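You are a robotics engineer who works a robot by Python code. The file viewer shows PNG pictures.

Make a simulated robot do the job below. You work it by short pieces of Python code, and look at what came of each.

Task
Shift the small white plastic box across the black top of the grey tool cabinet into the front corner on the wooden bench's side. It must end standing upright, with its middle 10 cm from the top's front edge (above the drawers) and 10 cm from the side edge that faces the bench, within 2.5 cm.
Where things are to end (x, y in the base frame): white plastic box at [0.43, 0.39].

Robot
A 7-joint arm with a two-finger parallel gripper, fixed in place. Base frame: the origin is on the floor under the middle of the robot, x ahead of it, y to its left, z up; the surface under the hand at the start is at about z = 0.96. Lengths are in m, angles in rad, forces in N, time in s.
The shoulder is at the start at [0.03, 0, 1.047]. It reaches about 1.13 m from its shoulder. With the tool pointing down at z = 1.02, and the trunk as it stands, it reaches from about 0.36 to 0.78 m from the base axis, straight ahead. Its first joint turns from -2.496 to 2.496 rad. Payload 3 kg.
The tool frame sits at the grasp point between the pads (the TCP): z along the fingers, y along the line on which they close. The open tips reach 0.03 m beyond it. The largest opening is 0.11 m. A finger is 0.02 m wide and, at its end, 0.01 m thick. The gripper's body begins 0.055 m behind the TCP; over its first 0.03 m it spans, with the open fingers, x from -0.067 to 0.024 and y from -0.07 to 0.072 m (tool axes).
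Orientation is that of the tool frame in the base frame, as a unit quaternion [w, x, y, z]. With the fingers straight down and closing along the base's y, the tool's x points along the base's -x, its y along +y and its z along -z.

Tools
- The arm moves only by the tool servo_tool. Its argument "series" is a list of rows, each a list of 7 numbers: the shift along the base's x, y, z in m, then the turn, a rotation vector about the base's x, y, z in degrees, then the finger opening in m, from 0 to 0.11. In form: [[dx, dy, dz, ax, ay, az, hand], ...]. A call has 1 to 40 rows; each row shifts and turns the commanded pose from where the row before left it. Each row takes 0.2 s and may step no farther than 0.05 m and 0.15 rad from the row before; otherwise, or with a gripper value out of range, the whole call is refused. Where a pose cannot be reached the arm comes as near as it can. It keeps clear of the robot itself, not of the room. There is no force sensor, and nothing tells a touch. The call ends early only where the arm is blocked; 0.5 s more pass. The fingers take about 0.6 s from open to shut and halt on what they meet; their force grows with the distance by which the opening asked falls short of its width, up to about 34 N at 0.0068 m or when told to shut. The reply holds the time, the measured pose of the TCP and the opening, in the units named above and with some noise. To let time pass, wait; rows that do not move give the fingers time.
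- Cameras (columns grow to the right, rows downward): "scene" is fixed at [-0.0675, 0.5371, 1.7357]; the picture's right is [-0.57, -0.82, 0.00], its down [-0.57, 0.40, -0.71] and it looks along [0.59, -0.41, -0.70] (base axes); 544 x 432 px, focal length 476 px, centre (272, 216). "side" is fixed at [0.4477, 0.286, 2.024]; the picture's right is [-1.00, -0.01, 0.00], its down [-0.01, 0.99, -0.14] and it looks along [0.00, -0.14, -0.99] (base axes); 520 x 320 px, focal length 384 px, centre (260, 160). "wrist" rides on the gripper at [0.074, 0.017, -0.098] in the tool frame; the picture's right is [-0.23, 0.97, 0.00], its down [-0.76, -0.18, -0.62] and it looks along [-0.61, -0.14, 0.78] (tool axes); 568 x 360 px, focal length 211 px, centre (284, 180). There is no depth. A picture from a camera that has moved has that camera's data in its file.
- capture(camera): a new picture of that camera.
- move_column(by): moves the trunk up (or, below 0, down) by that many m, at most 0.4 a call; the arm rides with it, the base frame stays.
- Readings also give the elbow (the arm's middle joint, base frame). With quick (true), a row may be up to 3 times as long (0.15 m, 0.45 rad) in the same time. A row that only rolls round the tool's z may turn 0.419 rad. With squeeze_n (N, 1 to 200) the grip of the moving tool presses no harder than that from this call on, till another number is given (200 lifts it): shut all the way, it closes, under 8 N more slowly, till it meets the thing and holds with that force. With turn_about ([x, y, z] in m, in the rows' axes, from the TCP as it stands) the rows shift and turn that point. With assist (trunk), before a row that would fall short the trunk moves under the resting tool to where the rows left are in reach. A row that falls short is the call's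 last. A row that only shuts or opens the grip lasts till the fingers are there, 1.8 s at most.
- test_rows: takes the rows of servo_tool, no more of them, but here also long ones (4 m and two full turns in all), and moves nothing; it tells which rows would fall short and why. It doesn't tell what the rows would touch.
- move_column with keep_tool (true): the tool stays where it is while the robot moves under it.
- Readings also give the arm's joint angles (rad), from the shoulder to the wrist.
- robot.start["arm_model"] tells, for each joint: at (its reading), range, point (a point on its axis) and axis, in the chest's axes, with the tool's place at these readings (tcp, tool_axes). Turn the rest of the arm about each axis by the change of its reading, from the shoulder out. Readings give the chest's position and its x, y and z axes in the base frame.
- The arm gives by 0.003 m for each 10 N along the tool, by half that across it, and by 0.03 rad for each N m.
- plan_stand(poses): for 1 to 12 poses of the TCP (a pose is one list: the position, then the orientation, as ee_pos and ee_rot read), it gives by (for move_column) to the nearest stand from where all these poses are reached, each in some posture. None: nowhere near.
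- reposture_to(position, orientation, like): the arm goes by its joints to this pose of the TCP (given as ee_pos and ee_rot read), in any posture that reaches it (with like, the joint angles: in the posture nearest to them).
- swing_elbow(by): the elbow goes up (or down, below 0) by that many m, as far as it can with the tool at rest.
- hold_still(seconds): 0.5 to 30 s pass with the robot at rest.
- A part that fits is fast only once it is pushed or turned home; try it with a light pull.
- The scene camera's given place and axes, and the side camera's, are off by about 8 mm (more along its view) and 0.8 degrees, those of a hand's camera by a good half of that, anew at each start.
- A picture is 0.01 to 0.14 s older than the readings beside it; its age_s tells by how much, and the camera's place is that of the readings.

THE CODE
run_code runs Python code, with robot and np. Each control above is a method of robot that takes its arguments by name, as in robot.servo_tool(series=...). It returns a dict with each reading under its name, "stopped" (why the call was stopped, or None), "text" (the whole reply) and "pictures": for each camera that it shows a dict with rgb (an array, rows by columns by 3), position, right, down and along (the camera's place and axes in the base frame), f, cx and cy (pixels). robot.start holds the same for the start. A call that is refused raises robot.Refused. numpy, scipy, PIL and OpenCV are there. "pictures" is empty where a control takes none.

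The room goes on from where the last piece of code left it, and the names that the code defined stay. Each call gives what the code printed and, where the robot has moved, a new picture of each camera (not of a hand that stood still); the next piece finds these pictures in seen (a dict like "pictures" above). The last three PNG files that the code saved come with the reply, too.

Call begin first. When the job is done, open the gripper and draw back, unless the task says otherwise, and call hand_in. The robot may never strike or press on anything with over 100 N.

Request:
begin()

```text
The code runs in /workdir/runs/start0.
time_s: 0.0
ee_pos: [0.5011, -0.1043, 1.22]
ee_rot: [0.0, -0.001, 1.0, 0.0]
finger_gap: 0.11
joint angles: [0.136, 0.103, 0.077, 0.393, -0.155, 0.421, -0.136]
elbow: [0.2922, -0.0778, 1.5723]
trunk travel left (down, up): [-0.425, 0.065]
chest position: [0.0001, -0.0, 1.1302]
chest axes: [[1.0, 0.0004, -0.0005], [-0.0004, 1.0, 0.0], [0.0005, 0.0, 1.0]]
at 0 s; pictures: scene, wrist, side
```

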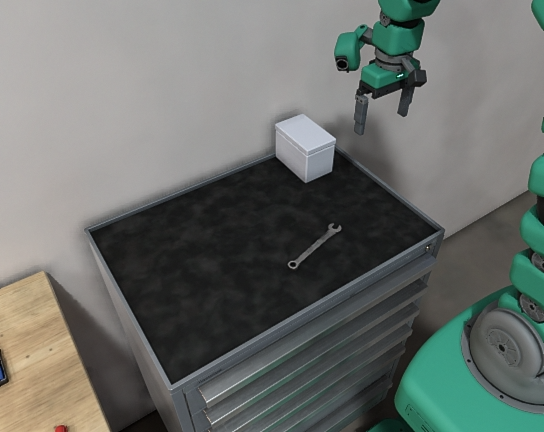

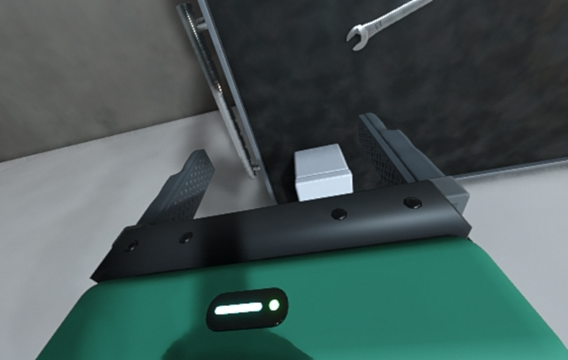

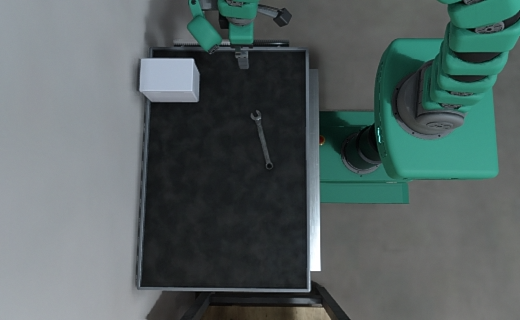

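```python
from PIL import Image
import numpy as np
print(robot.start.keys())
print(robot.start['text'])
print(robot.start['arm_model'])
P=robot.start['pictures']
for k,v in P.items():
    print(k,{a:b for a,b in v.items() if a!='rgb'})
def crop(p,box,s,name):
    im=Image.fromarray(np.asarray(p['rgb']).astype(np.uint8)).crop(box)
    im=im.resize((im.width*s,im.height*s),Image.BICUBIC); im.save(name)
crop(P['scene'],(250,90,370,200),8,'a.png')
crop(P['side'],(120,30,240,130),8,'b.png')
crop(P['side'],(100,0,400,320),3,'c.png')
```

```text
dict_keys(['stopped', 'text', 'time_s', 'ee_pos', 'ee_rot', 'finger_gap', 'joint angles', 'elbow', 'trunk travel left (down, up)', 'chest position', 'chest axes', 'pictures', 'arm_model'])
time_s: 0.0
ee_pos: [0.5011, -0.1043, 1.22]
ee_rot: [0.0, -0.001, 1.0, 0.0]
finger_gap: 0.11
joint angles: [0.136, 0.103, 0.077, 0.393, -0.155, 0.421, -0.136]
elbow: [0.2922, -0.0778, 1.5723]
trunk travel left (down, up): [-0.425, 0.065]
chest position: [0.0001, -0.0, 1.1302]
chest axes: [[1.0, 0.0004, -0.0005], [-0.0004, 1.0, 0.0], [0.0005, 0.0, 1.0]]
{'at': [0.13579, 0.10297, 0.07732, 0.39287, -0.15481, 0.42028, -0.13631], 'range': [[-2.46091, 2.46091], [-0.41888, 0.64577], [-0.62832, 0.62832], [-0.29671, 0.64577], [-2.86234, 2.86234], [-0.68068, 0.68068], [-3.00197, 3.00197]], 'point': [[0.0295, 0.0, -0.0835], [0.0513, -0.003, 0.1436], [0.0938, -0.0144, 0.2805], [0.2906, -0.075, 0.4406], [0.3586, -0.0843, 0.4186], [0.5004, -0.1037, 0.2857], [0.5005, -0.1037, 0.2257]], 'axis': [[0.0005, 0.0, -1.0], [0.406, 2.9724, 0.0002], [1.8879, -0.2579, -0.6076], [0.7205, 3.8904, 0.5878], [0.9438, -0.1288, -0.3045], [0.4056, 2.9725, 0.0], [0.0003, 0.0, -1.0]], 'slides': [False, False, False, False, False, False, False], 'tcp': [0.5005, -0.1037, 0.0907], 'tool_axes':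 [[-1.0, -0.0007, -0.0003], [-0.0007, 1.0, 0.0], [0.0003, 0.0, -1.0]]}
scene {'position': array([-0.0675,  0.5371,  1.7357]), 'right': array([-0.5726, -0.8198,  0.    ]), 'down': array([-0.5732,  0.4004, -0.7149]), 'along': array([ 0.5861, -0.4094, -0.6992]), 'f': 475.8, 'cx': 272.0, 'cy': 216.0, 'age_s': 0.047}
wrist {'position': array([ 0.4273, -0.0872,  1.3153]), 'right': array([ 2.257e-01,  9.742e-01, -6.000e-04]), 'down': array([ 0.7631, -0.1765,  0.6217]), 'along': array([ 0.6056, -0.1407, -0.7832]), 'f': 211.2, 'cx': 284.0, 'cy': 180.0, 'age_s': 0.03}
side {'position': array([0.4477, 0.286 , 2.024 ]), 'right': array([-1.    , -0.0077,  0.    ]), 'down': array([-0.0076,  0.9896, -0.1436]), 'along': array([ 0.0011, -0.1436, -0.9896]), 'f': 384.5, 'cx': 260.0, 'cy': 160.0, 'age_s': 0.039}
at 0 s; pictures: a.png, b.png, c.png
```

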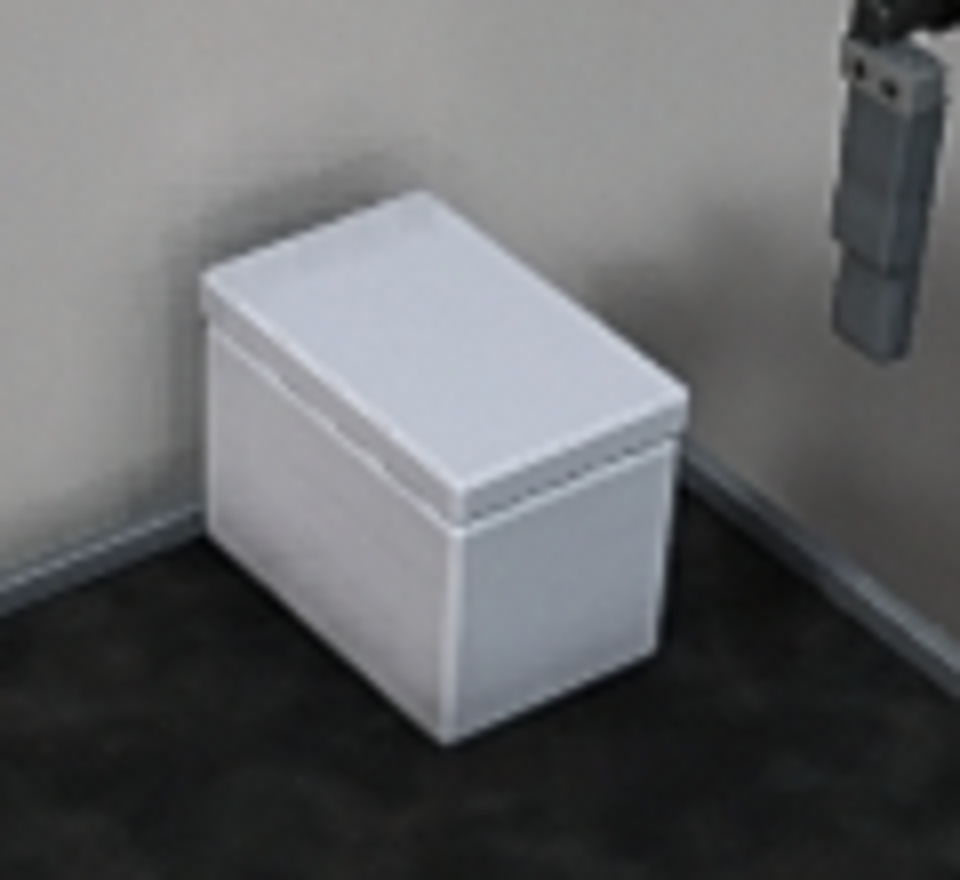

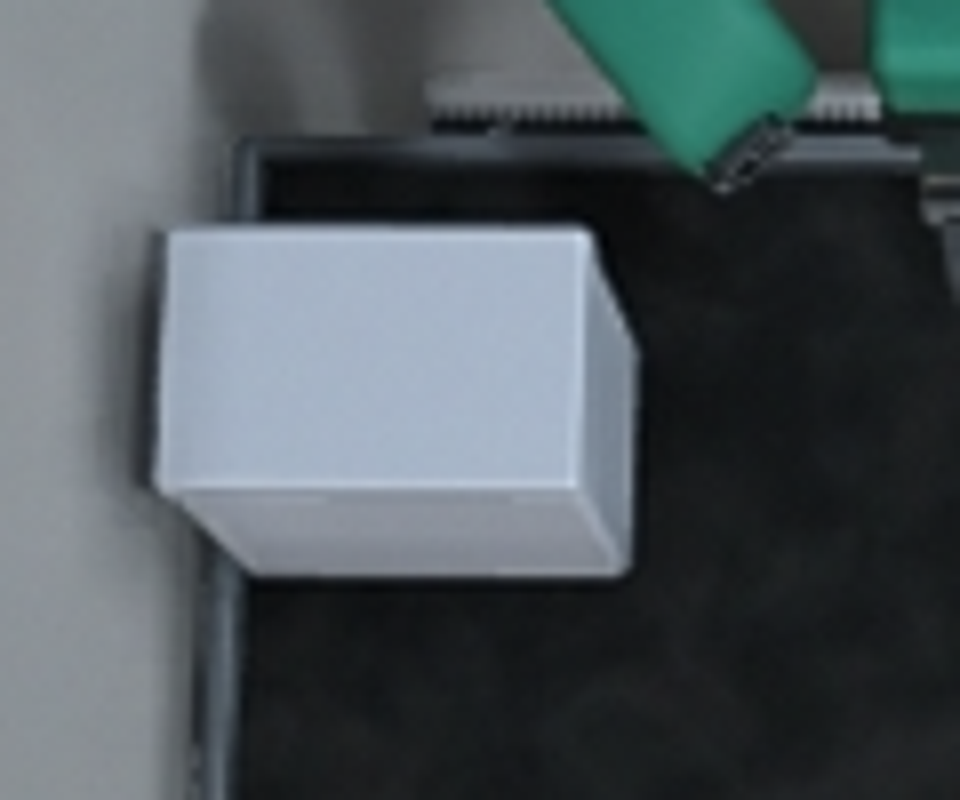

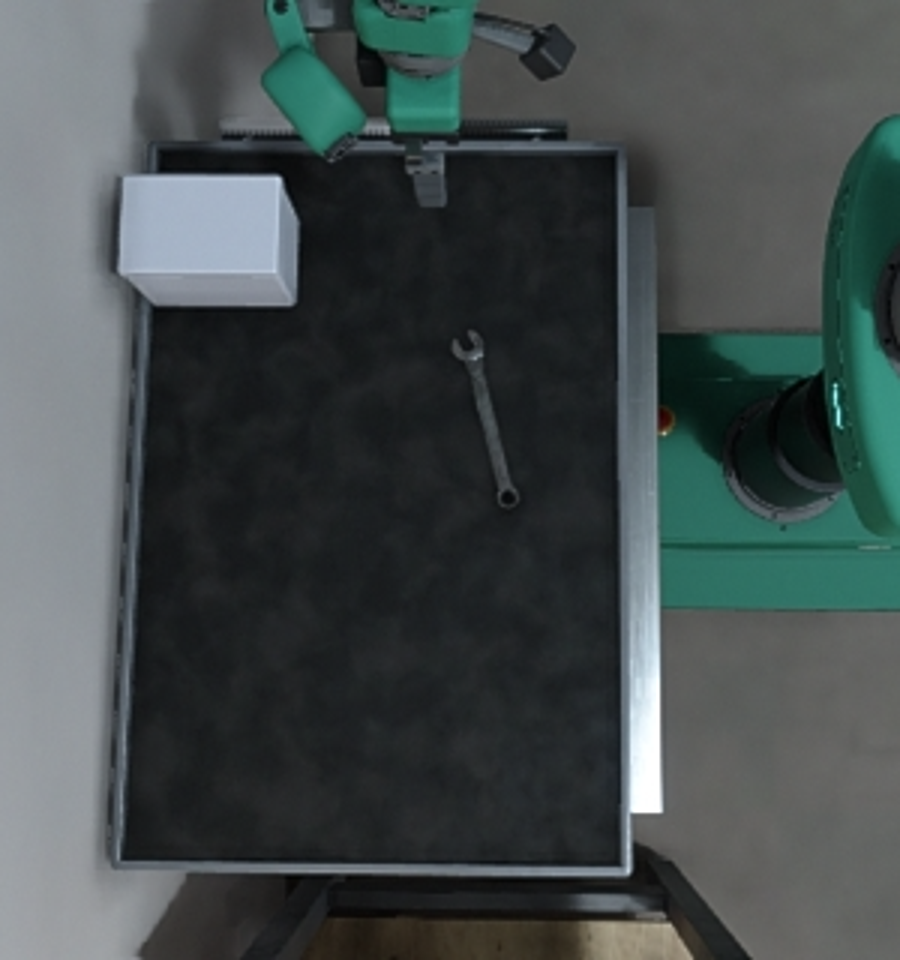

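```python
def ray(p,u,v):
    d=np.array(p['along'])+np.array(p['right'])*(u-p['cx'])/p['f']+np.array(p['down'])*(v-p['cy'])/p['f']
    return np.array(p['position']),d/np.linalg.norm(d)
def onz(p,u,v,z):
    o,d=ray(p,u,v); return o+d*(z-o[2])/d[2]
def tri(*rs):
    A=np.zeros((3,3));b=np.zeros(3)
    for o,d in rs:
        M=np.eye(3)-np.outer(d,d);A+=M;b+=M@o
    x=np.linalg.solve(A,b)
    return x,[round(float(np.linalg.norm(np.cross(x-o,d))),4) for o,d in rs]
def proj(p,X):
    d=np.array(X)-p['position']; z=d@p['along']
    return np.array([p['cx']+p['f']*(d@p['right'])/z,p['cy']+p['f']*(d@p['down'])/z])
np.set_printoptions(precision=4,suppress=True)
sc=P['scene'];sd=P['side'];wr=P['wrist']
A=lambda u,v:(250+u/8,90+v/8)
B=lambda u,v:(120+u/8,30+v/8)
C=lambda u,v:(100+u/3,v/3)
pairs={'top far +y':(A(200,275),B(155,487)),'top far -y':(A(420,188),B(167,230)),'top near -y':(A(688,392),B(588,228)),'top near +y':(A(458,490),B(578,485)),
'bot near +y':(A(447,747),B(628,577)),'bot near -y':(A(657,652),B(640,348)),'bot far +y':(A(207,535),B(250,575)),
'cab front +y':((171,388),C(632,876)),'cab back +y':((85,229),C(111,868)),'cab front -y':((445,230),C(627,145)),
'wrench ring':((293,264.5),C(507,496))}
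for k,(a,b) in pairs.items():
    print(k,*tri(ray(sc,*a),ray(sd,*b)), onz(sc,*a,.96),onz(sd,*b,.96))
crop(sc,(320,0,450,150),6,'a.png')
crop(sd,(170,0,310,80),7,'b.png')
crop(wr,(230,100,400,230),6,'c.png')
for X in [(0.5011,-0.1043+.06,1.19),(0.5011,-0.1043-.06,1.19),wr['position']]:
    print(proj(sc,X),proj(sd,X))
```

```text
top far +y [ 0.7565 -0.0373  1.0705] [0.0085, 0.0085] [ 0.8896 -0.1421  0.96  ] [ 0.7968 -0.0663  0.96  ]
top far -y [ 0.7576 -0.1246  1.0693] [0.0084, 0.0084] [ 0.8899 -0.2429  0.96  ] [ 0.7975 -0.1632  0.96  ]
top near -y [ 0.6213 -0.124   1.0696] [0.0059, 0.0059] [ 0.7326 -0.2399  0.96  ] [ 0.6445 -0.1651  0.96  ]
top near +y [ 0.6215 -0.0367  1.0706] [0.006, 0.006] [ 0.7337 -0.139   0.96  ] [ 0.645  -0.0682  0.96  ]
bot near +y [ 0.6201 -0.0363  0.974 ] [0.0071, 0.0071] [ 0.63   -0.0537  0.96  ] [ 0.626  -0.0342  0.96  ]
bot near -y [ 0.6189 -0.1204  0.9731] [0.0063, 0.0063] [ 0.6285 -0.1381  0.96  ] [ 0.6243 -0.1197  0.96  ]
bot far +y [ 0.7537 -0.0384  0.971 ] [0.0087, 0.0087] [ 0.762  -0.0549  0.96  ] [ 0.7611 -0.0339  0.96  ]
cab front +y [0.3154 0.4725 1.0072] [0.0048, 0.0048] [0.3379 0.4637 0.96  ] [0.3112 0.4858 0.96  ]
cab back +y [0.7597 0.467  0.9938] [0.0098, 0.0098] [0.791  0.4548 0.96  ] [0.7741 0.4826 0.96  ]
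cab front -y [ 0.3106 -0.1897  0.9821] [0.001, 0.001] [ 0.3213 -0.2122  0.96  ] [ 0.3084 -0.1989  0.96  ]
wrench ring [0.4225 0.1467 0.985 ] [0.0035, 0.0035] [0.4373 0.1304 0.96  ] [0.4237 0.1464 0.96  ]
[347.4278 131.8127] [237.5962  68.5868]
[390.445  113.1241] [238.4291  19.0558]
[401.4886  83.9234] [271.8542  23.8054]
at 0 s; pictures: a.png, b.png, c.png
```

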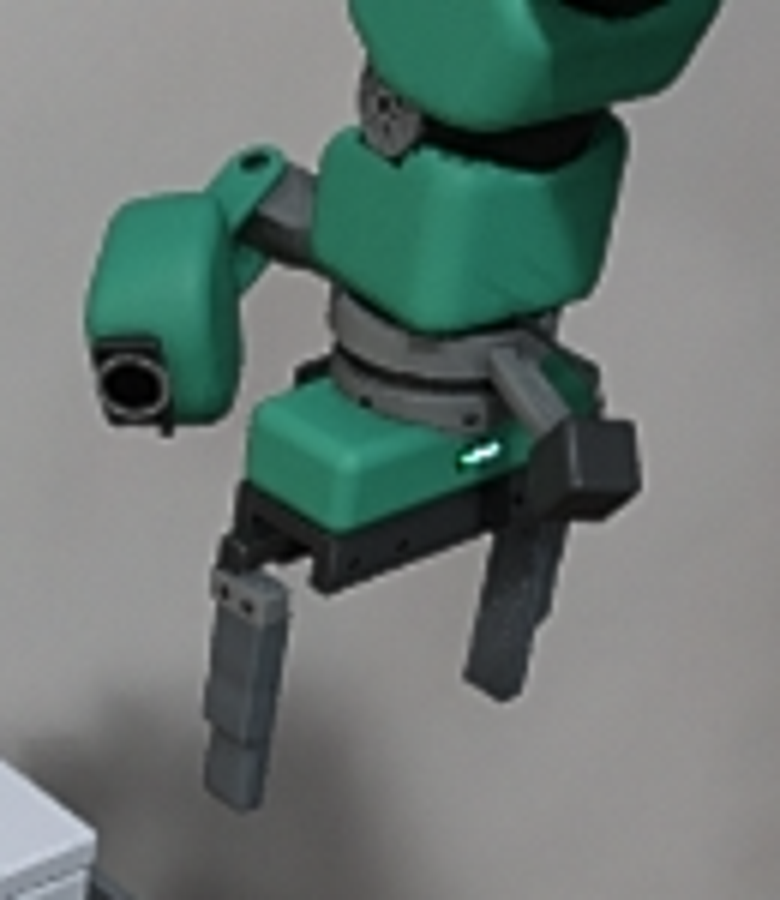

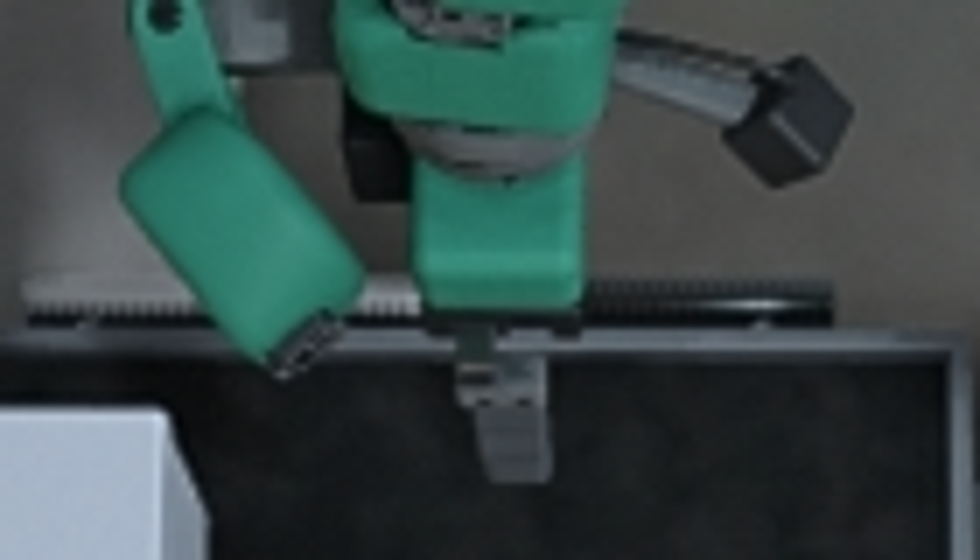

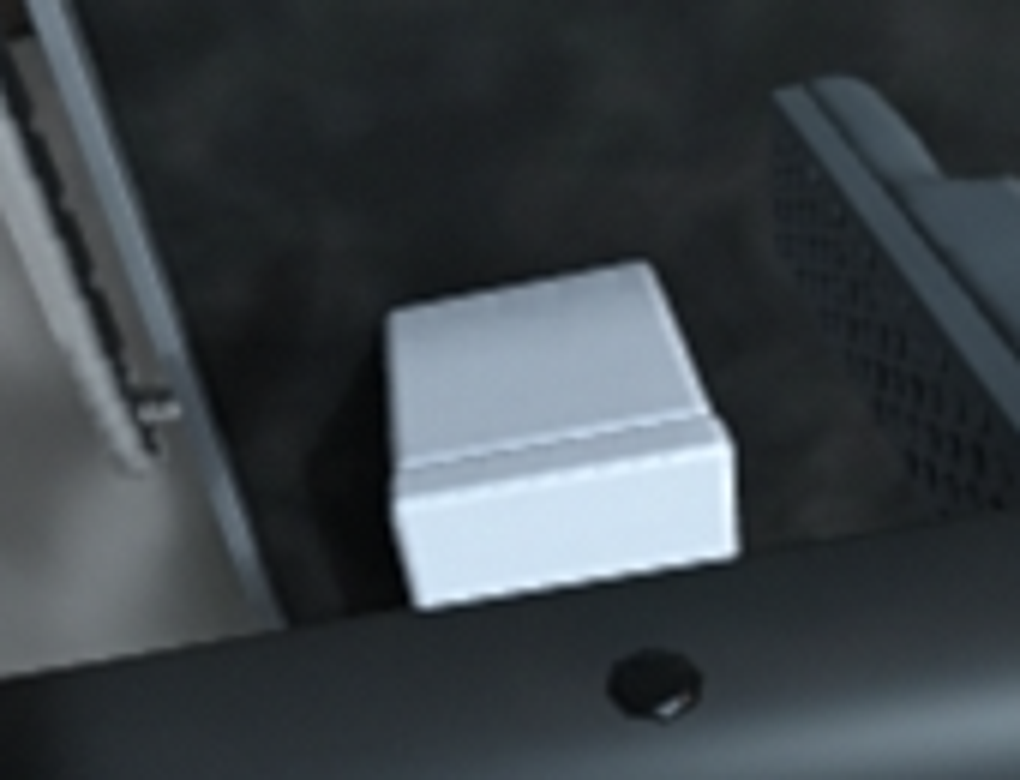

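```python
A=lambda u,v:(320+u/6,v/6)
B=lambda u,v:(170+u/7,v/7)
for k,(a,b) in {'lens':(A(133,383),B(308,345)),'pod corner':(A(120,205),B(122,185)),'pivot':(A(255,160),B(165,14)),'tip':(A(235,805),B(518,480)),'wcam':(A(590,470),B(790,120))}.items():
    print(k,*tri(ray(sc,*a),ray(sd,*b)))
W=lambda u,v:(230+u/6,100+v/6)
for k,a,z in [('bot near -y',W(388,315),.96),('bot near +y',W(648,260),.96),('top near -y',W(395,503),1.057),('top near +y',W(733,440),1.057)]:
    print(k,onz(wr,*a,z))
from scipy.spatial.transform import Rotation as R
def quat(Rm):
    q=R.from_matrix(Rm).as_quat(); return [q[3],q[0],q[1],q[2]]
def rot(q): return R.from_quat([q[1],q[2],q[3],q[0]]).as_matrix()
R0=np.diag([-1.,1,-1])
for tilt in [0,15,25,35,45]:
    Rt=R.from_euler('y',-tilt,degrees=True).as_matrix()@R0
    print(tilt,Rt[:,2],robot.plan_stand(poses=[[0.68,-0.08,1.03]+quat(Rt),[0.66,-0.08,1.15]+quat(Rt),[0.42,0.39,1.03]+quat(Rt),[0.42,0.39,1.15]+quat(Rt)])['text'])
```

```text
lens [ 0.5359 -0.0356  1.3218] [0.0055, 0.0055]
pod corner [ 0.5823 -0.066   1.3533] [0.0056, 0.0056]
pivot [ 0.5709 -0.111   1.3603] [0.0059, 0.0059]
tip [ 0.4829 -0.0502  1.1906] [0.0067, 0.0067]
wcam [ 0.4046 -0.0952  1.3323] [0.0034, 0.0034]
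bot near -y [ 0.6401 -0.1154  0.96  ]
bot near +y [ 0.6389 -0.0318  0.96  ]
top near -y [ 0.6388 -0.1171  1.057 ]
top near +y [ 0.6378 -0.0295  1.057 ]
0 [ 0.  0. -1.] by: 0.0
15 [ 0.2588  0.     -0.9659] by: 0.0
25 [ 0.4226  0.     -0.9063] by: 0.0
35 [ 0.5736  0.     -0.8192] by: 0.0
45 [ 0.7071  0.     -0.7071] by: 0.0
at 0 s; pictures: scene, wrist, side
```

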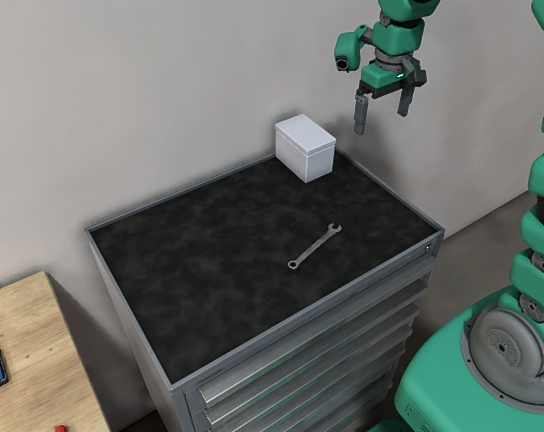

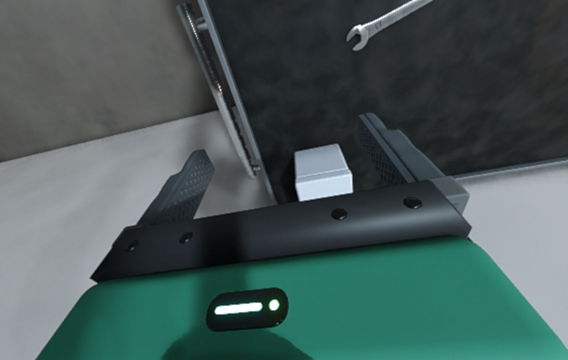

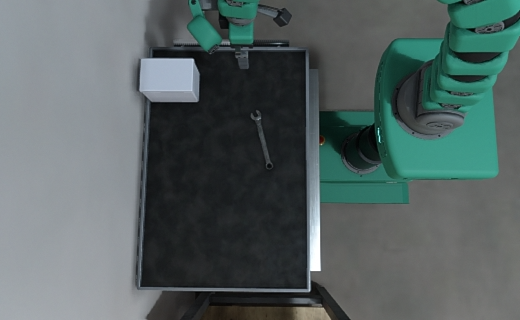

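```python
Rt=R.from_euler('y',-25,degrees=True).as_matrix()@R0
cur={'p':np.array([0.5011,-0.1043,1.22]),'R':rot([0.0,-0.001,1.0,0.0]),'g':0.11}
def rows_to(p,Rm=None,g=None,step=0.02,astep=5,frm=None):
    f=frm or cur
    Rm=f['R'] if Rm is None else Rm; g=f['g'] if g is None else g
    d=np.array(p)-f['p']; rv=R.from_matrix(Rm@f['R'].T).as_rotvec(degrees=True)
    n=max(1,int(np.ceil(max(np.linalg.norm(d)/step,np.linalg.norm(rv)/astep))))
    return [list(map(float,list(d/n)+list(rv/n)+[g]))]*n,{'p':np.array(p,float),'R':Rm,'g':g}
def go(p,Rm=None,g=None,step=0.02,astep=5,**kw):
    global cur,last
    rows,new=rows_to(p,Rm,g,step,astep)
    last=robot.servo_tool(series=rows,**kw)
    cur=new
    print(last['text'].split('trunk travel')[0],'stopped:',last['stopped'])
    return last
f=cur;rows=[]
for p in [(0.58,-0.074,1.17),(0.65,-0.074,1.13),(0.70,-0.074,1.03),(0.66,-0.074,1.03),(0.64,0.30,1.03),(0.425,0.39,1.03),(0.38,0.39,1.15)]:
    r,f=rows_to(p,Rt,step=0.05,astep=8,frm=f);rows+=r
print(len(rows)); print(robot.test_rows(series=rows)['text'])
go((0.58,-0.074,1.17),Rt)
```

```text
26
every row is in reach
time_s: 2.4
ee_pos: [0.5785, -0.0719, 1.1694]
ee_rot: [0.218, 0.002, 0.976, -0.001]
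finger_gap: 0.11
joint angles: [0.117, 0.098, 0.073, 0.482, -0.127, 0.164, -0.087]
elbow: [0.295, -0.0635, 1.5376]
joints allow a turn about the tool's z of: [3.84, -3.491]
 stopped: None
at 2 s; pictures: scene, wrist, side
```

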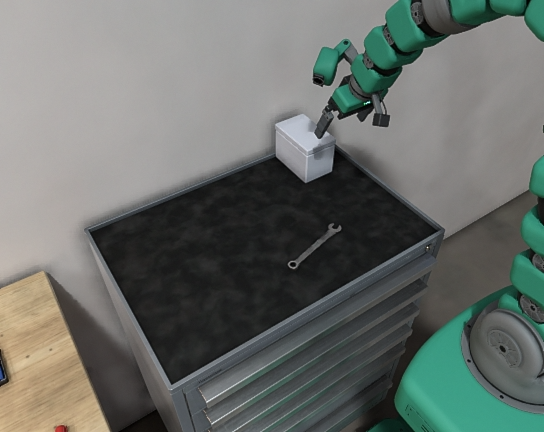

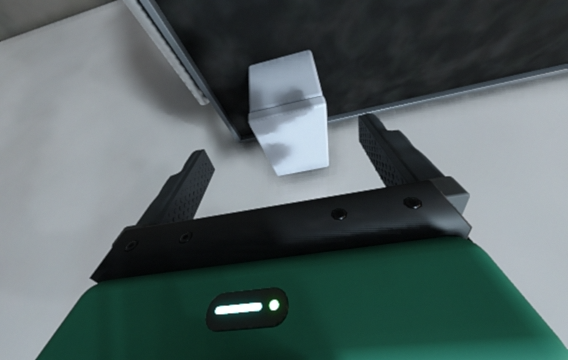

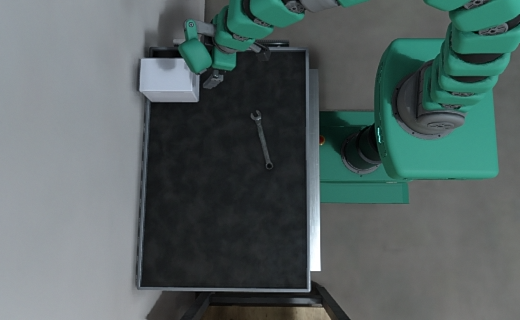

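```python
S1=dict(seen)
print({a:b for a,b in S1['wrist'].items() if a!='rgb'})
crop(S1['wrist'],(220,35,360,185),7,'a.png')
crop(S1['side'],(130,0,290,110),6,'b.png')
crop(S1['scene'],(270,20,410,190),6,'c.png')
```

```text
{'position': array([ 0.4696, -0.0564,  1.2265]), 'right': array([0.2082, 0.9731, 0.0982]), 'down': array([ 0.4251, -0.1805,  0.8869]), 'along': array([ 0.8809, -0.1429, -0.4513]), 'f': 211.2, 'cx': 284.0, 'cy': 180.0, 'age_s': 0.039}
at 2 s; pictures: a.png, b.png, c.png
```

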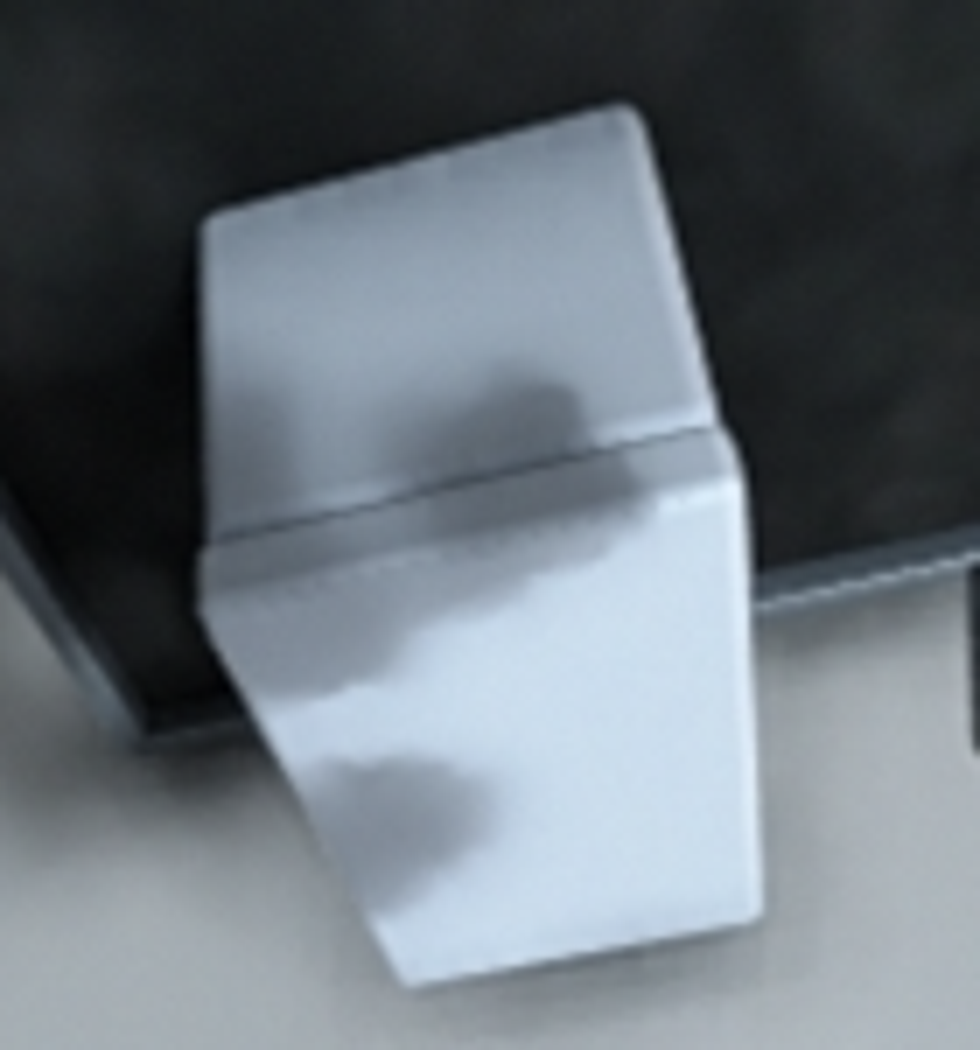

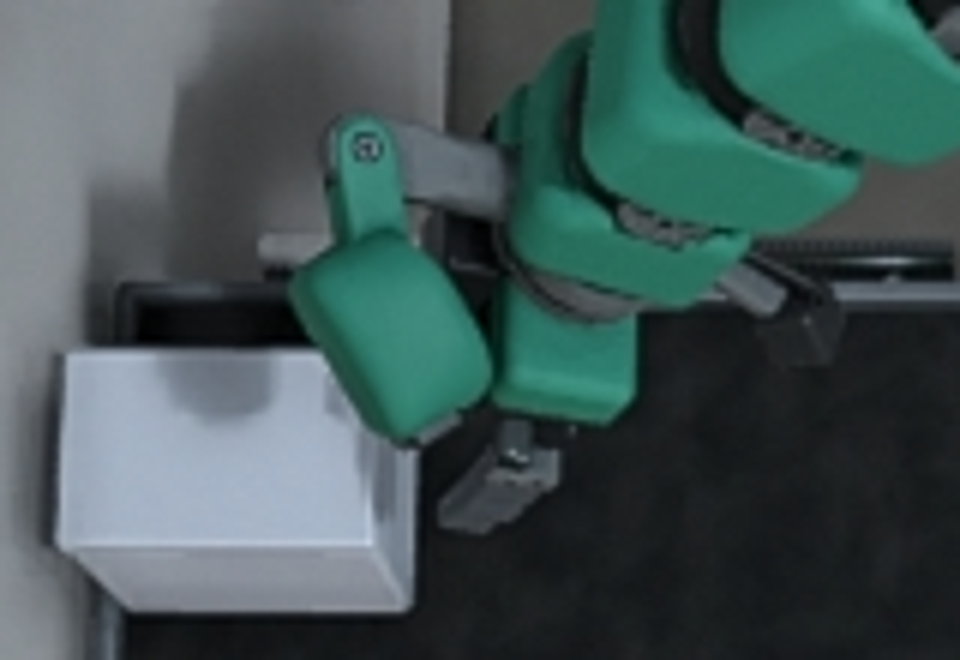

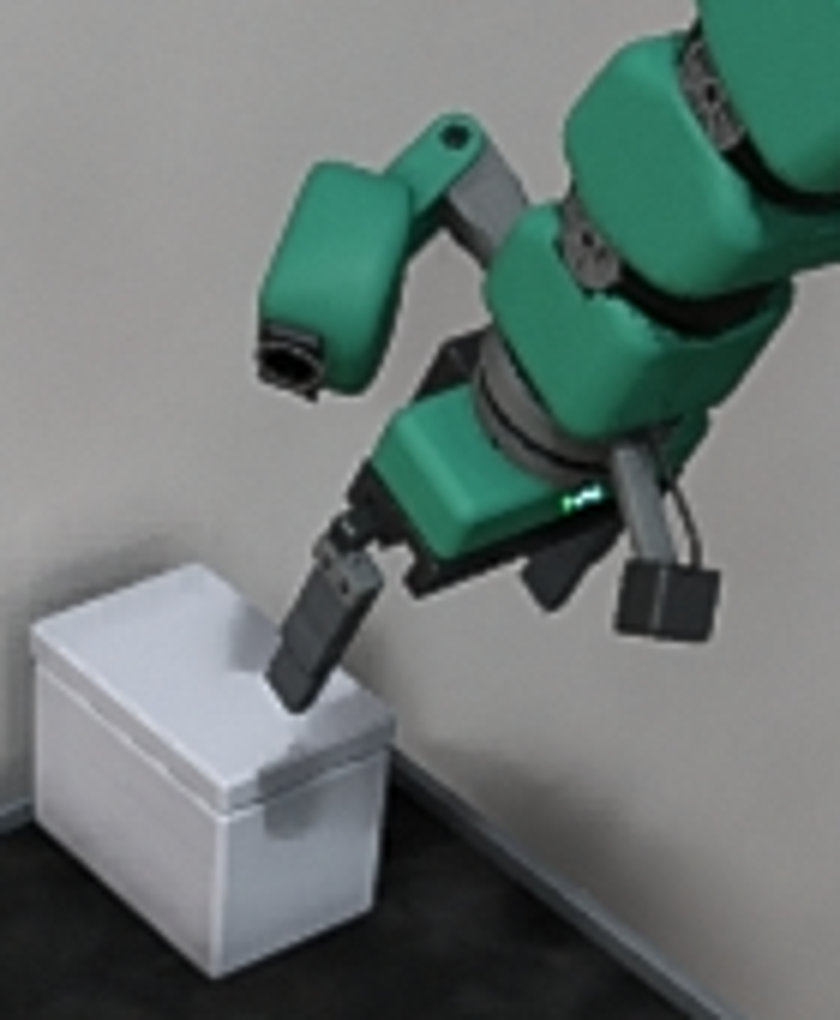

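```python
w1=S1['wrist'];W1=lambda u,v:(220+u/7,35+v/7)
for k,a,b,z in [('bot near -y',W(388,315),W1(202,220),.96),('bot near +y',W(648,260),W1(636,98),.96),('top near -y',W(395,503),W1(198,605),1.057),('top near +y',W(733,440),W1(745,478),1.057)]:
    print(k,onz(w1,*b,z),tri(ray(wr,*a),ray(w1,*b)))
for k,b in [('top far -y',W1(405,990)),('top far +y',W1(762,916))]:
    print(k,onz(w1,*b,1.057))
print('cab back corner',onz(w1,*W1(135,750),.972),onz(w1,*W1(970,565),.972))
B=lambda u,v:(130+u/6,v/6);A=lambda u,v:(270+u/6,20+v/6)
print('wall foot',onz(S1['side'],*B(448,50),0),onz(S1['side'],*B(445,200),0))
print('pod',tri(ray(S1['scene'],*A(320,165)),ray(S1['side'],*B(292,285))))
print('tip',tri(ray(S1['scene'],*A(283,700)),ray(S1['side'],*B(455,530))), np.array(last['ee_pos'])+rot(last['ee_rot'])@[0,.06,.03])
```

```text
bot near -y [ 0.6439 -0.115   0.96  ] (array([ 0.64  , -0.1147,  0.9632]), [0.0016, 0.0016])
bot near +y [ 0.6431 -0.0314  0.96  ] (array([ 0.6258, -0.0346,  0.9843]), [0.0015, 0.0015])
top near -y [ 0.6424 -0.1175  1.057 ] (array([ 0.6353, -0.1159,  1.0627]), [0.0011, 0.0011])
top near +y [ 0.6424 -0.0298  1.057 ] (array([ 0.6225, -0.0333,  1.0761]), [0.0005, 0.0005])
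top far -y [ 0.7831 -0.1172  1.057 ]
top far +y [ 0.7799 -0.0301  1.057 ]
cab back corner [ 0.7763 -0.1841  0.972 ] [0.7754 0.0384 0.972 ]
wall foot [ 0.7688 -0.87    0.    ] [ 0.7673 -0.7203  0.    ]
pod (array([ 0.6014, -0.0397,  1.3264]), [0.0089, 0.0089])
tip (array([ 0.5747, -0.0197,  1.1444]), [0.0079, 0.0079]) [ 0.5915 -0.012   1.1422]
at 2 s; pictures: none, as the robot has not moved
```

```python
G=np.array([0.697,-0.0745,1.031]); zt=Rt[:,2]
go(G-0.075*zt,step=0.015)
robot.hold_still(seconds=0.5)
w=robot.capture(camera='wrist')['pictures']['wrist']
crop(w,(130,0,450,260),3,'a.png')
s=robot.capture(camera='side')['pictures']['side'];crop(s,(110,0,270,130),6,'b.png')
print({a:b for a,b in w.items() if a!='rgb'})
```

```text
time_s: 4.4
ee_pos: [0.6645, -0.0736, 1.0997]
ee_rot: [0.218, 0.002, 0.976, -0.001]
finger_gap: 0.11
joint angles: [0.073, 0.197, 0.08, 0.414, -0.119, 0.152, -0.094]
elbow: [0.3864, -0.0642, 1.4762]
joints allow a turn about the tool's z of: [3.665, -3.316]
 stopped: None
{'position': array([ 0.5563, -0.0576,  1.1554]), 'right': array([0.2072, 0.9733, 0.0991]), 'down': array([ 0.4253, -0.1808,  0.8869]), 'along': array([ 0.881 , -0.1416, -0.4514]), 'f': 211.2, 'cx': 284.0, 'cy': 180.0, 'age_s': 0.05}
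at 5 s; pictures: scene, wrist, side, a.png, b.png
```

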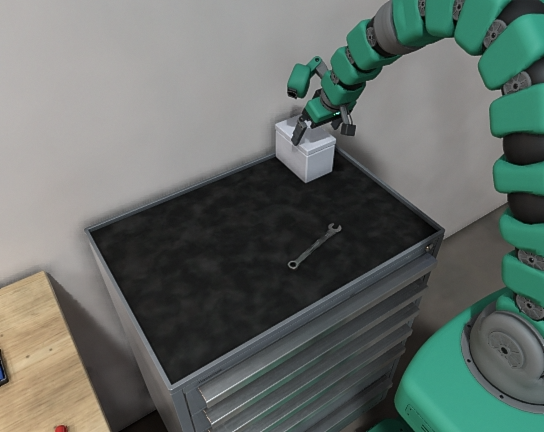

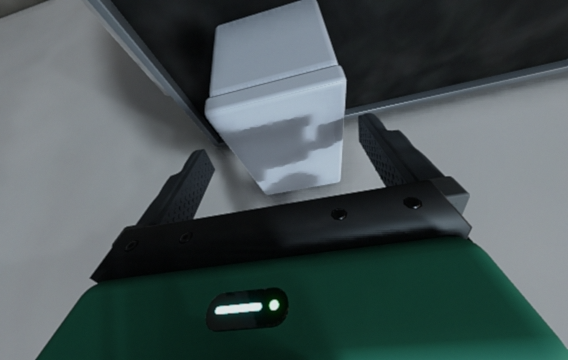

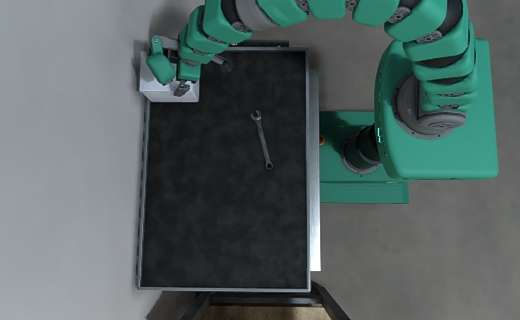

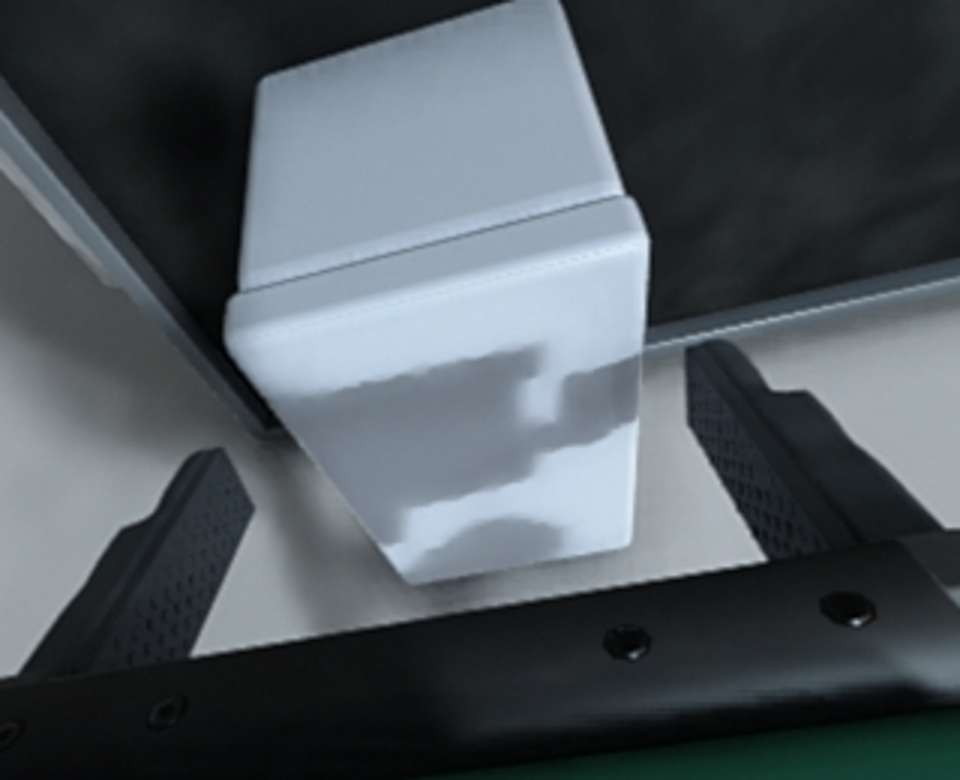

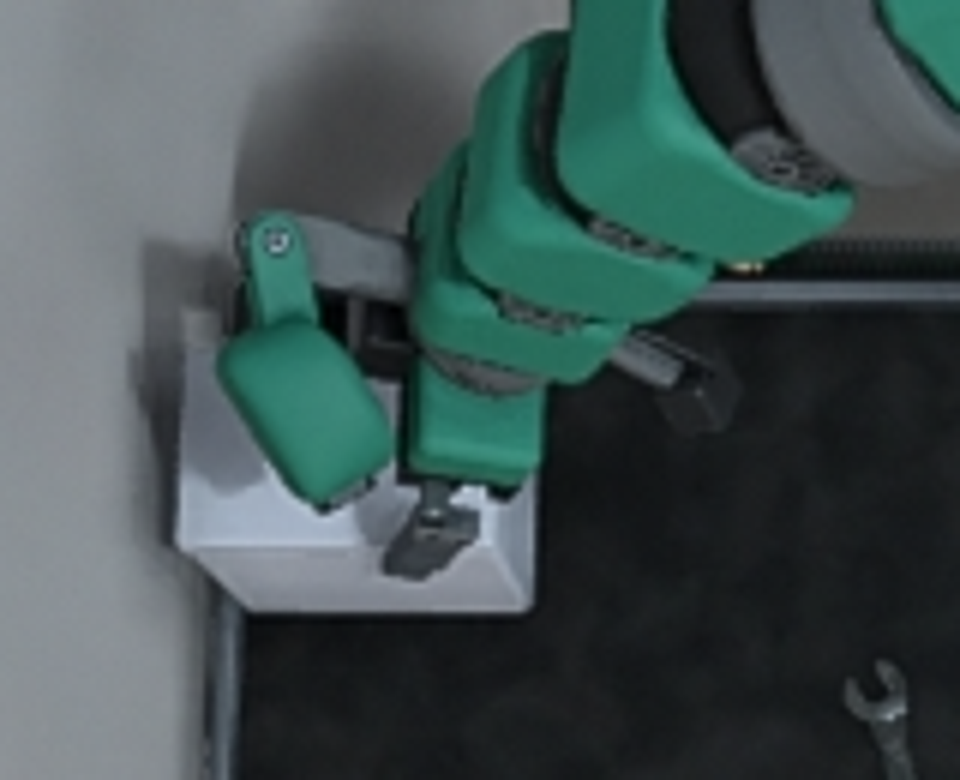

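```python
w2=w;W2=lambda u,v:(130+u/3,v/3)
for k,a,b,z in [('bot near -y',W1(202,220),W2(258,78),.96),('top near -y',W1(198,605),W2(224,345),1.057),('top near +y',W1(745,478),W2(651,238),1.057),('top far -y',W1(405,990),W2(410,586),1.057),('top far +y',W1(762,916),W2(632,546),1.057)]:
    print(k,onz(w2,*b,z),tri(ray(w1,*a),ray(w2,*b)))
Rm=rot(last['ee_rot']);pp=np.array(last['ee_pos'])
for sy in (-1,1):
    for sx in (-1,1):
        print(sy,sx,(proj(w2,pp+Rm@[sx*.01,sy*.055,.03])-[130,0])*3)
```

```text
bot near -y [ 0.6435 -0.1135  0.96  ] (array([ 0.6445, -0.1147,  0.9584]), [0.0007, 0.0007])
top near -y [ 0.6432 -0.1159  1.057 ] (array([ 0.6489, -0.1198,  1.0505]), [0.0001, 0.0001])
top near +y [ 0.6425 -0.0302  1.057 ] (array([ 0.6446, -0.0295,  1.0547]), [0.0001, 0.0001])
top far -y [ 0.7791 -0.116   1.057 ] (array([ 0.7946, -0.1197,  1.0505]), [0.0004, 0.0004])
top far +y [ 0.7786 -0.0298  1.057 ] (array([ 0.7822, -0.0296,  1.0556]), [0.0004, 0.0004])
-1 -1 [263.3691 533.6566]
-1 1 [227.6724 467.7025]
1 -1 [711.6549 446.3702]
1 1 [712.8356 364.935 ]
at 5 s; pictures: none, as the robot has not moved
```

```python
G=np.array([0.698,-0.0725,1.029])
go(G,step=0.008)
w=robot.capture(camera='wrist')['pictures']['wrist']
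crop(w,(130,0,450,260),3,'a.png')
s=robot.capture(camera='scene')['pictures']['scene'];crop(s,(250,60,380,200),6,'b.png')
```

```text
time_s: 7.3
ee_pos: [0.6975, -0.0719, 1.028]
ee_rot: [0.218, 0.002, 0.976, -0.001]
finger_gap: 0.11
joint angles: [0.049, 0.258, 0.087, 0.391, -0.112, 0.12, -0.099]
elbow: [0.4371, -0.0662, 1.4189]
joints allow a turn about the tool's z of: [3.491, -3.142]
 stopped: None
at 7 s; pictures: scene, wrist, side, a.png, b.png
```

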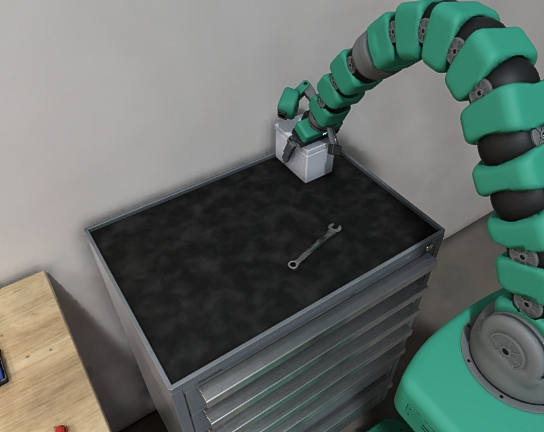

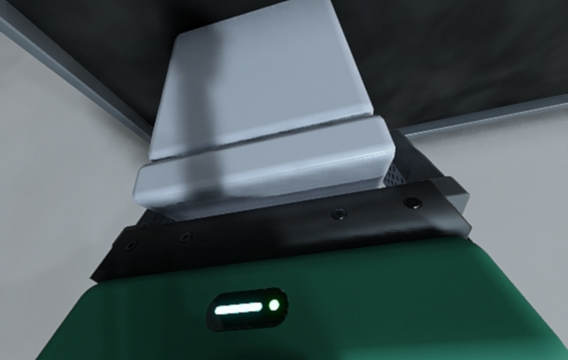

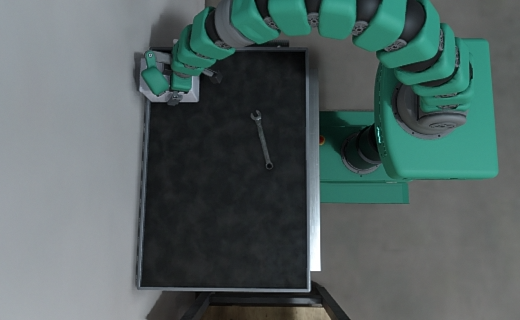

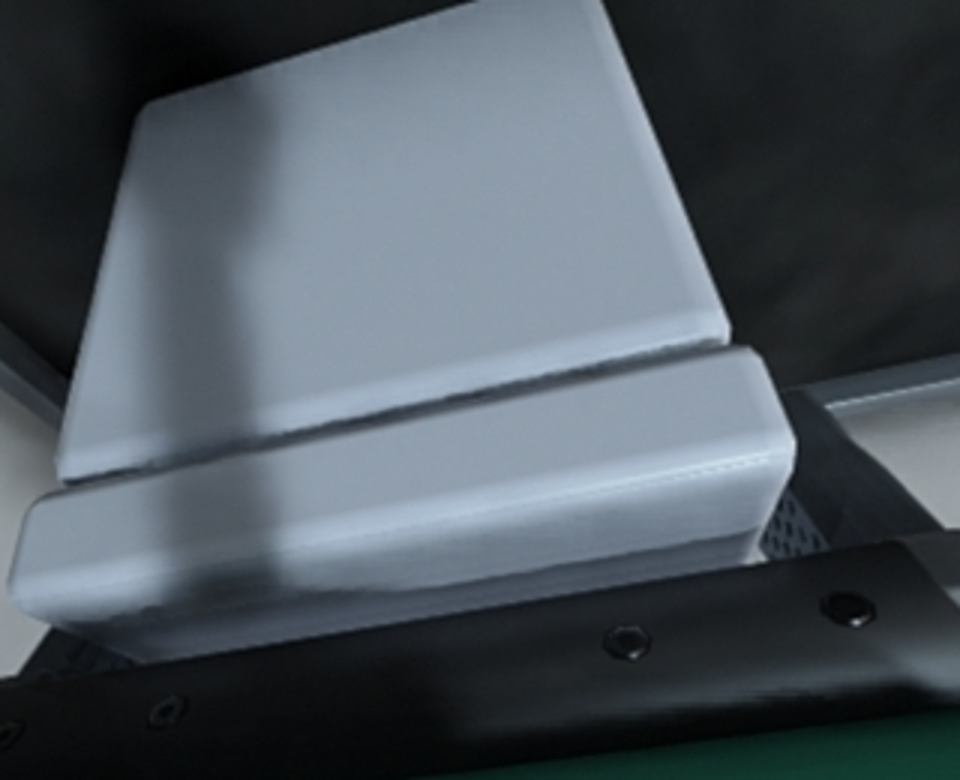

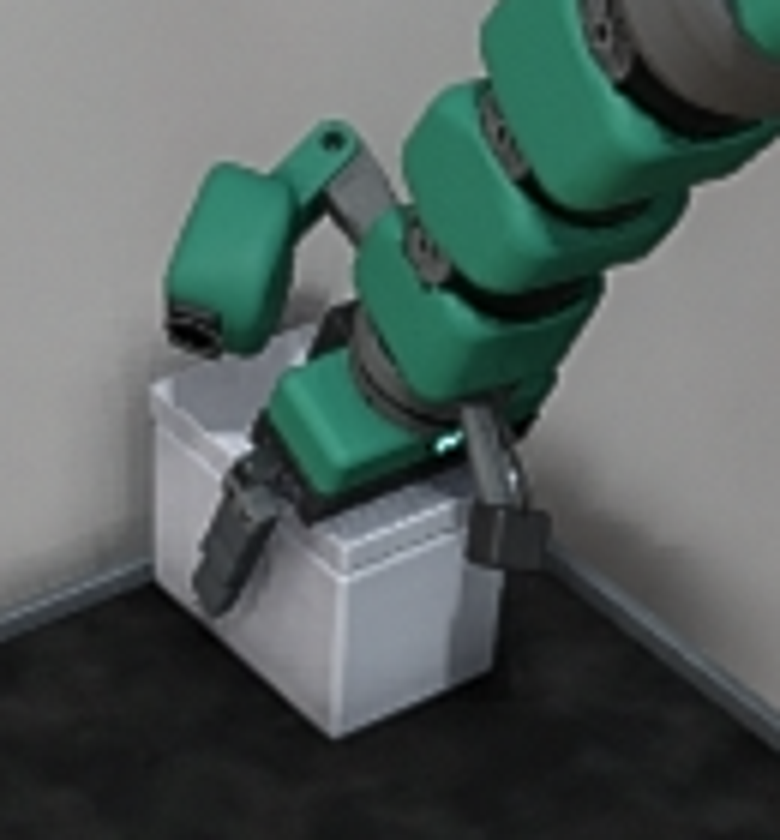

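```python
r=robot.servo_tool(series=[[0,0,0,0,0,0,0.0]]*3,squeeze_n=20); cur['g']=0.0
print(r['text'])
r=robot.hold_still(seconds=0.7);print(r['finger_gap'],r['ee_pos'])
wg=robot.capture(camera='wrist')['pictures']['wrist']
crop(wg,(100,0,480,260),3,'a.png')
if 0.075<r['finger_gap']<0.095:
    go(G+[-0.03,0,0.001],step=0.004)
    s=robot.capture(camera='scene')['pictures']['scene'];crop(s,(250,70,380,210),6,'b.png')
```

```text
time_s: 8.9
ee_pos: [0.6976, -0.0718, 1.0281]
ee_rot: [0.216, 0.002, 0.976, 0.001]
finger_gap: 0.0896
joint angles: [0.049, 0.258, 0.087, 0.391, -0.112, 0.122, -0.099]
elbow: [0.4312, -0.0665, 1.4209]
joints allow a turn about the tool's z of: [3.491, -3.142]
trunk travel left (down, up): [-0.425, 0.065]
chest position: [0.0004, -0.0, 1.1302]
chest axes: [[1.0, 0.0001, -0.0007], [-0.0001, 1.0, 0.0], [0.0007, 0.0, 1.0]]
0.0896 [0.6976, -0.0719, 1.0281]
time_s: 11.7
ee_pos: [0.667, -0.0722, 1.0283]
ee_rot: [0.215, 0.001, 0.977, 0.001]
finger_gap: 0.0896
joint angles: [0.075, 0.236, 0.079, 0.429, -0.119, 0.096, -0.096]
elbow: [0.4163, -0.0663, 1.4293]
joints allow a turn about the tool's z of: [3.84, -3.316]
 stopped: None
at 12 s; pictures: scene, wrist, side, a.png, b.png
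```

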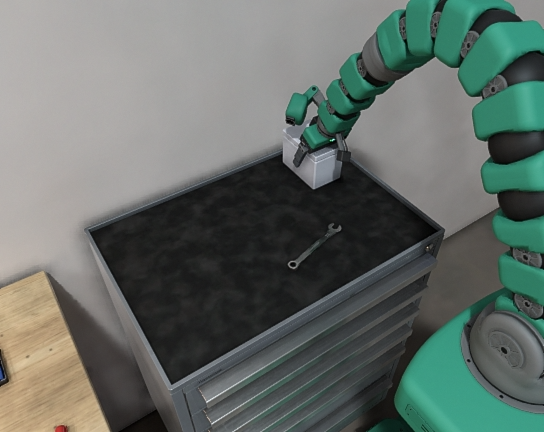

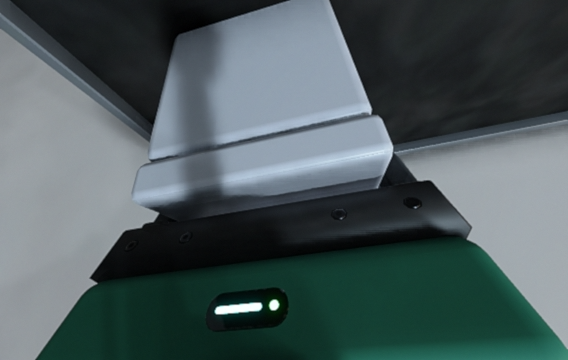

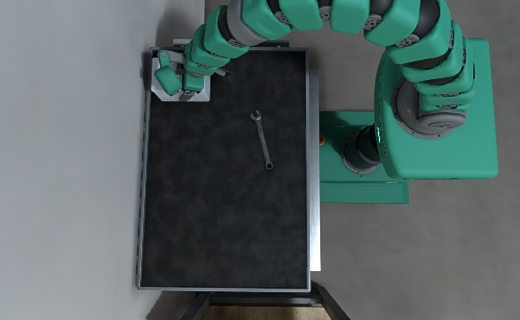

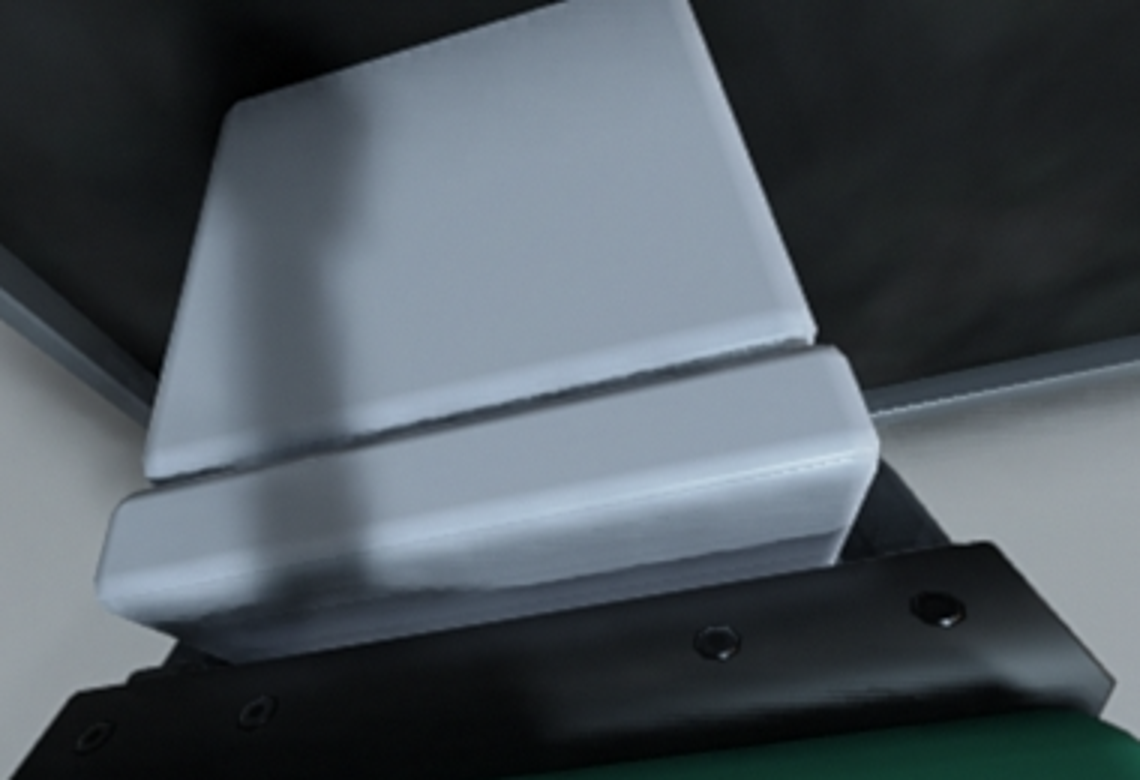

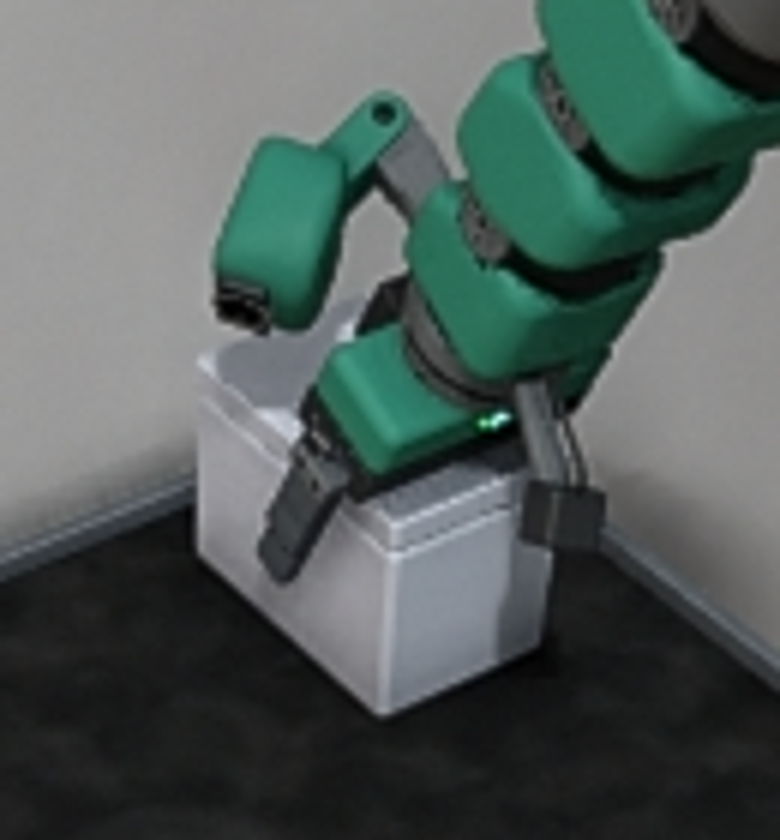

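```python
zc=1.0305
f=cur;rows=[]
for p in [(0.655,0.10,zc),(0.60,0.30,zc),(0.42,0.39,zc)]:
    r,f=rows_to(p,step=0.02,frm=f);rows+=r
print(len(rows),robot.test_rows(series=rows)['text'])
go((0.655,0.10,zc),step=0.008)
```

```text
31 every row is in reach
time_s: 16.6
ee_pos: [0.6553, 0.1, 1.0288]
ee_rot: [0.217, 0.001, 0.976, 0.0]
finger_gap: 0.0896
joint angles: [-0.126, 0.229, -0.087, 0.438, 0.087, 0.091, 0.188]
elbow: [0.4085, 0.0883, 1.4313]
joints allow a turn about the tool's z of: [3.316, -3.84]
 stopped: None
at 17 s; pictures: scene, wrist, side
```

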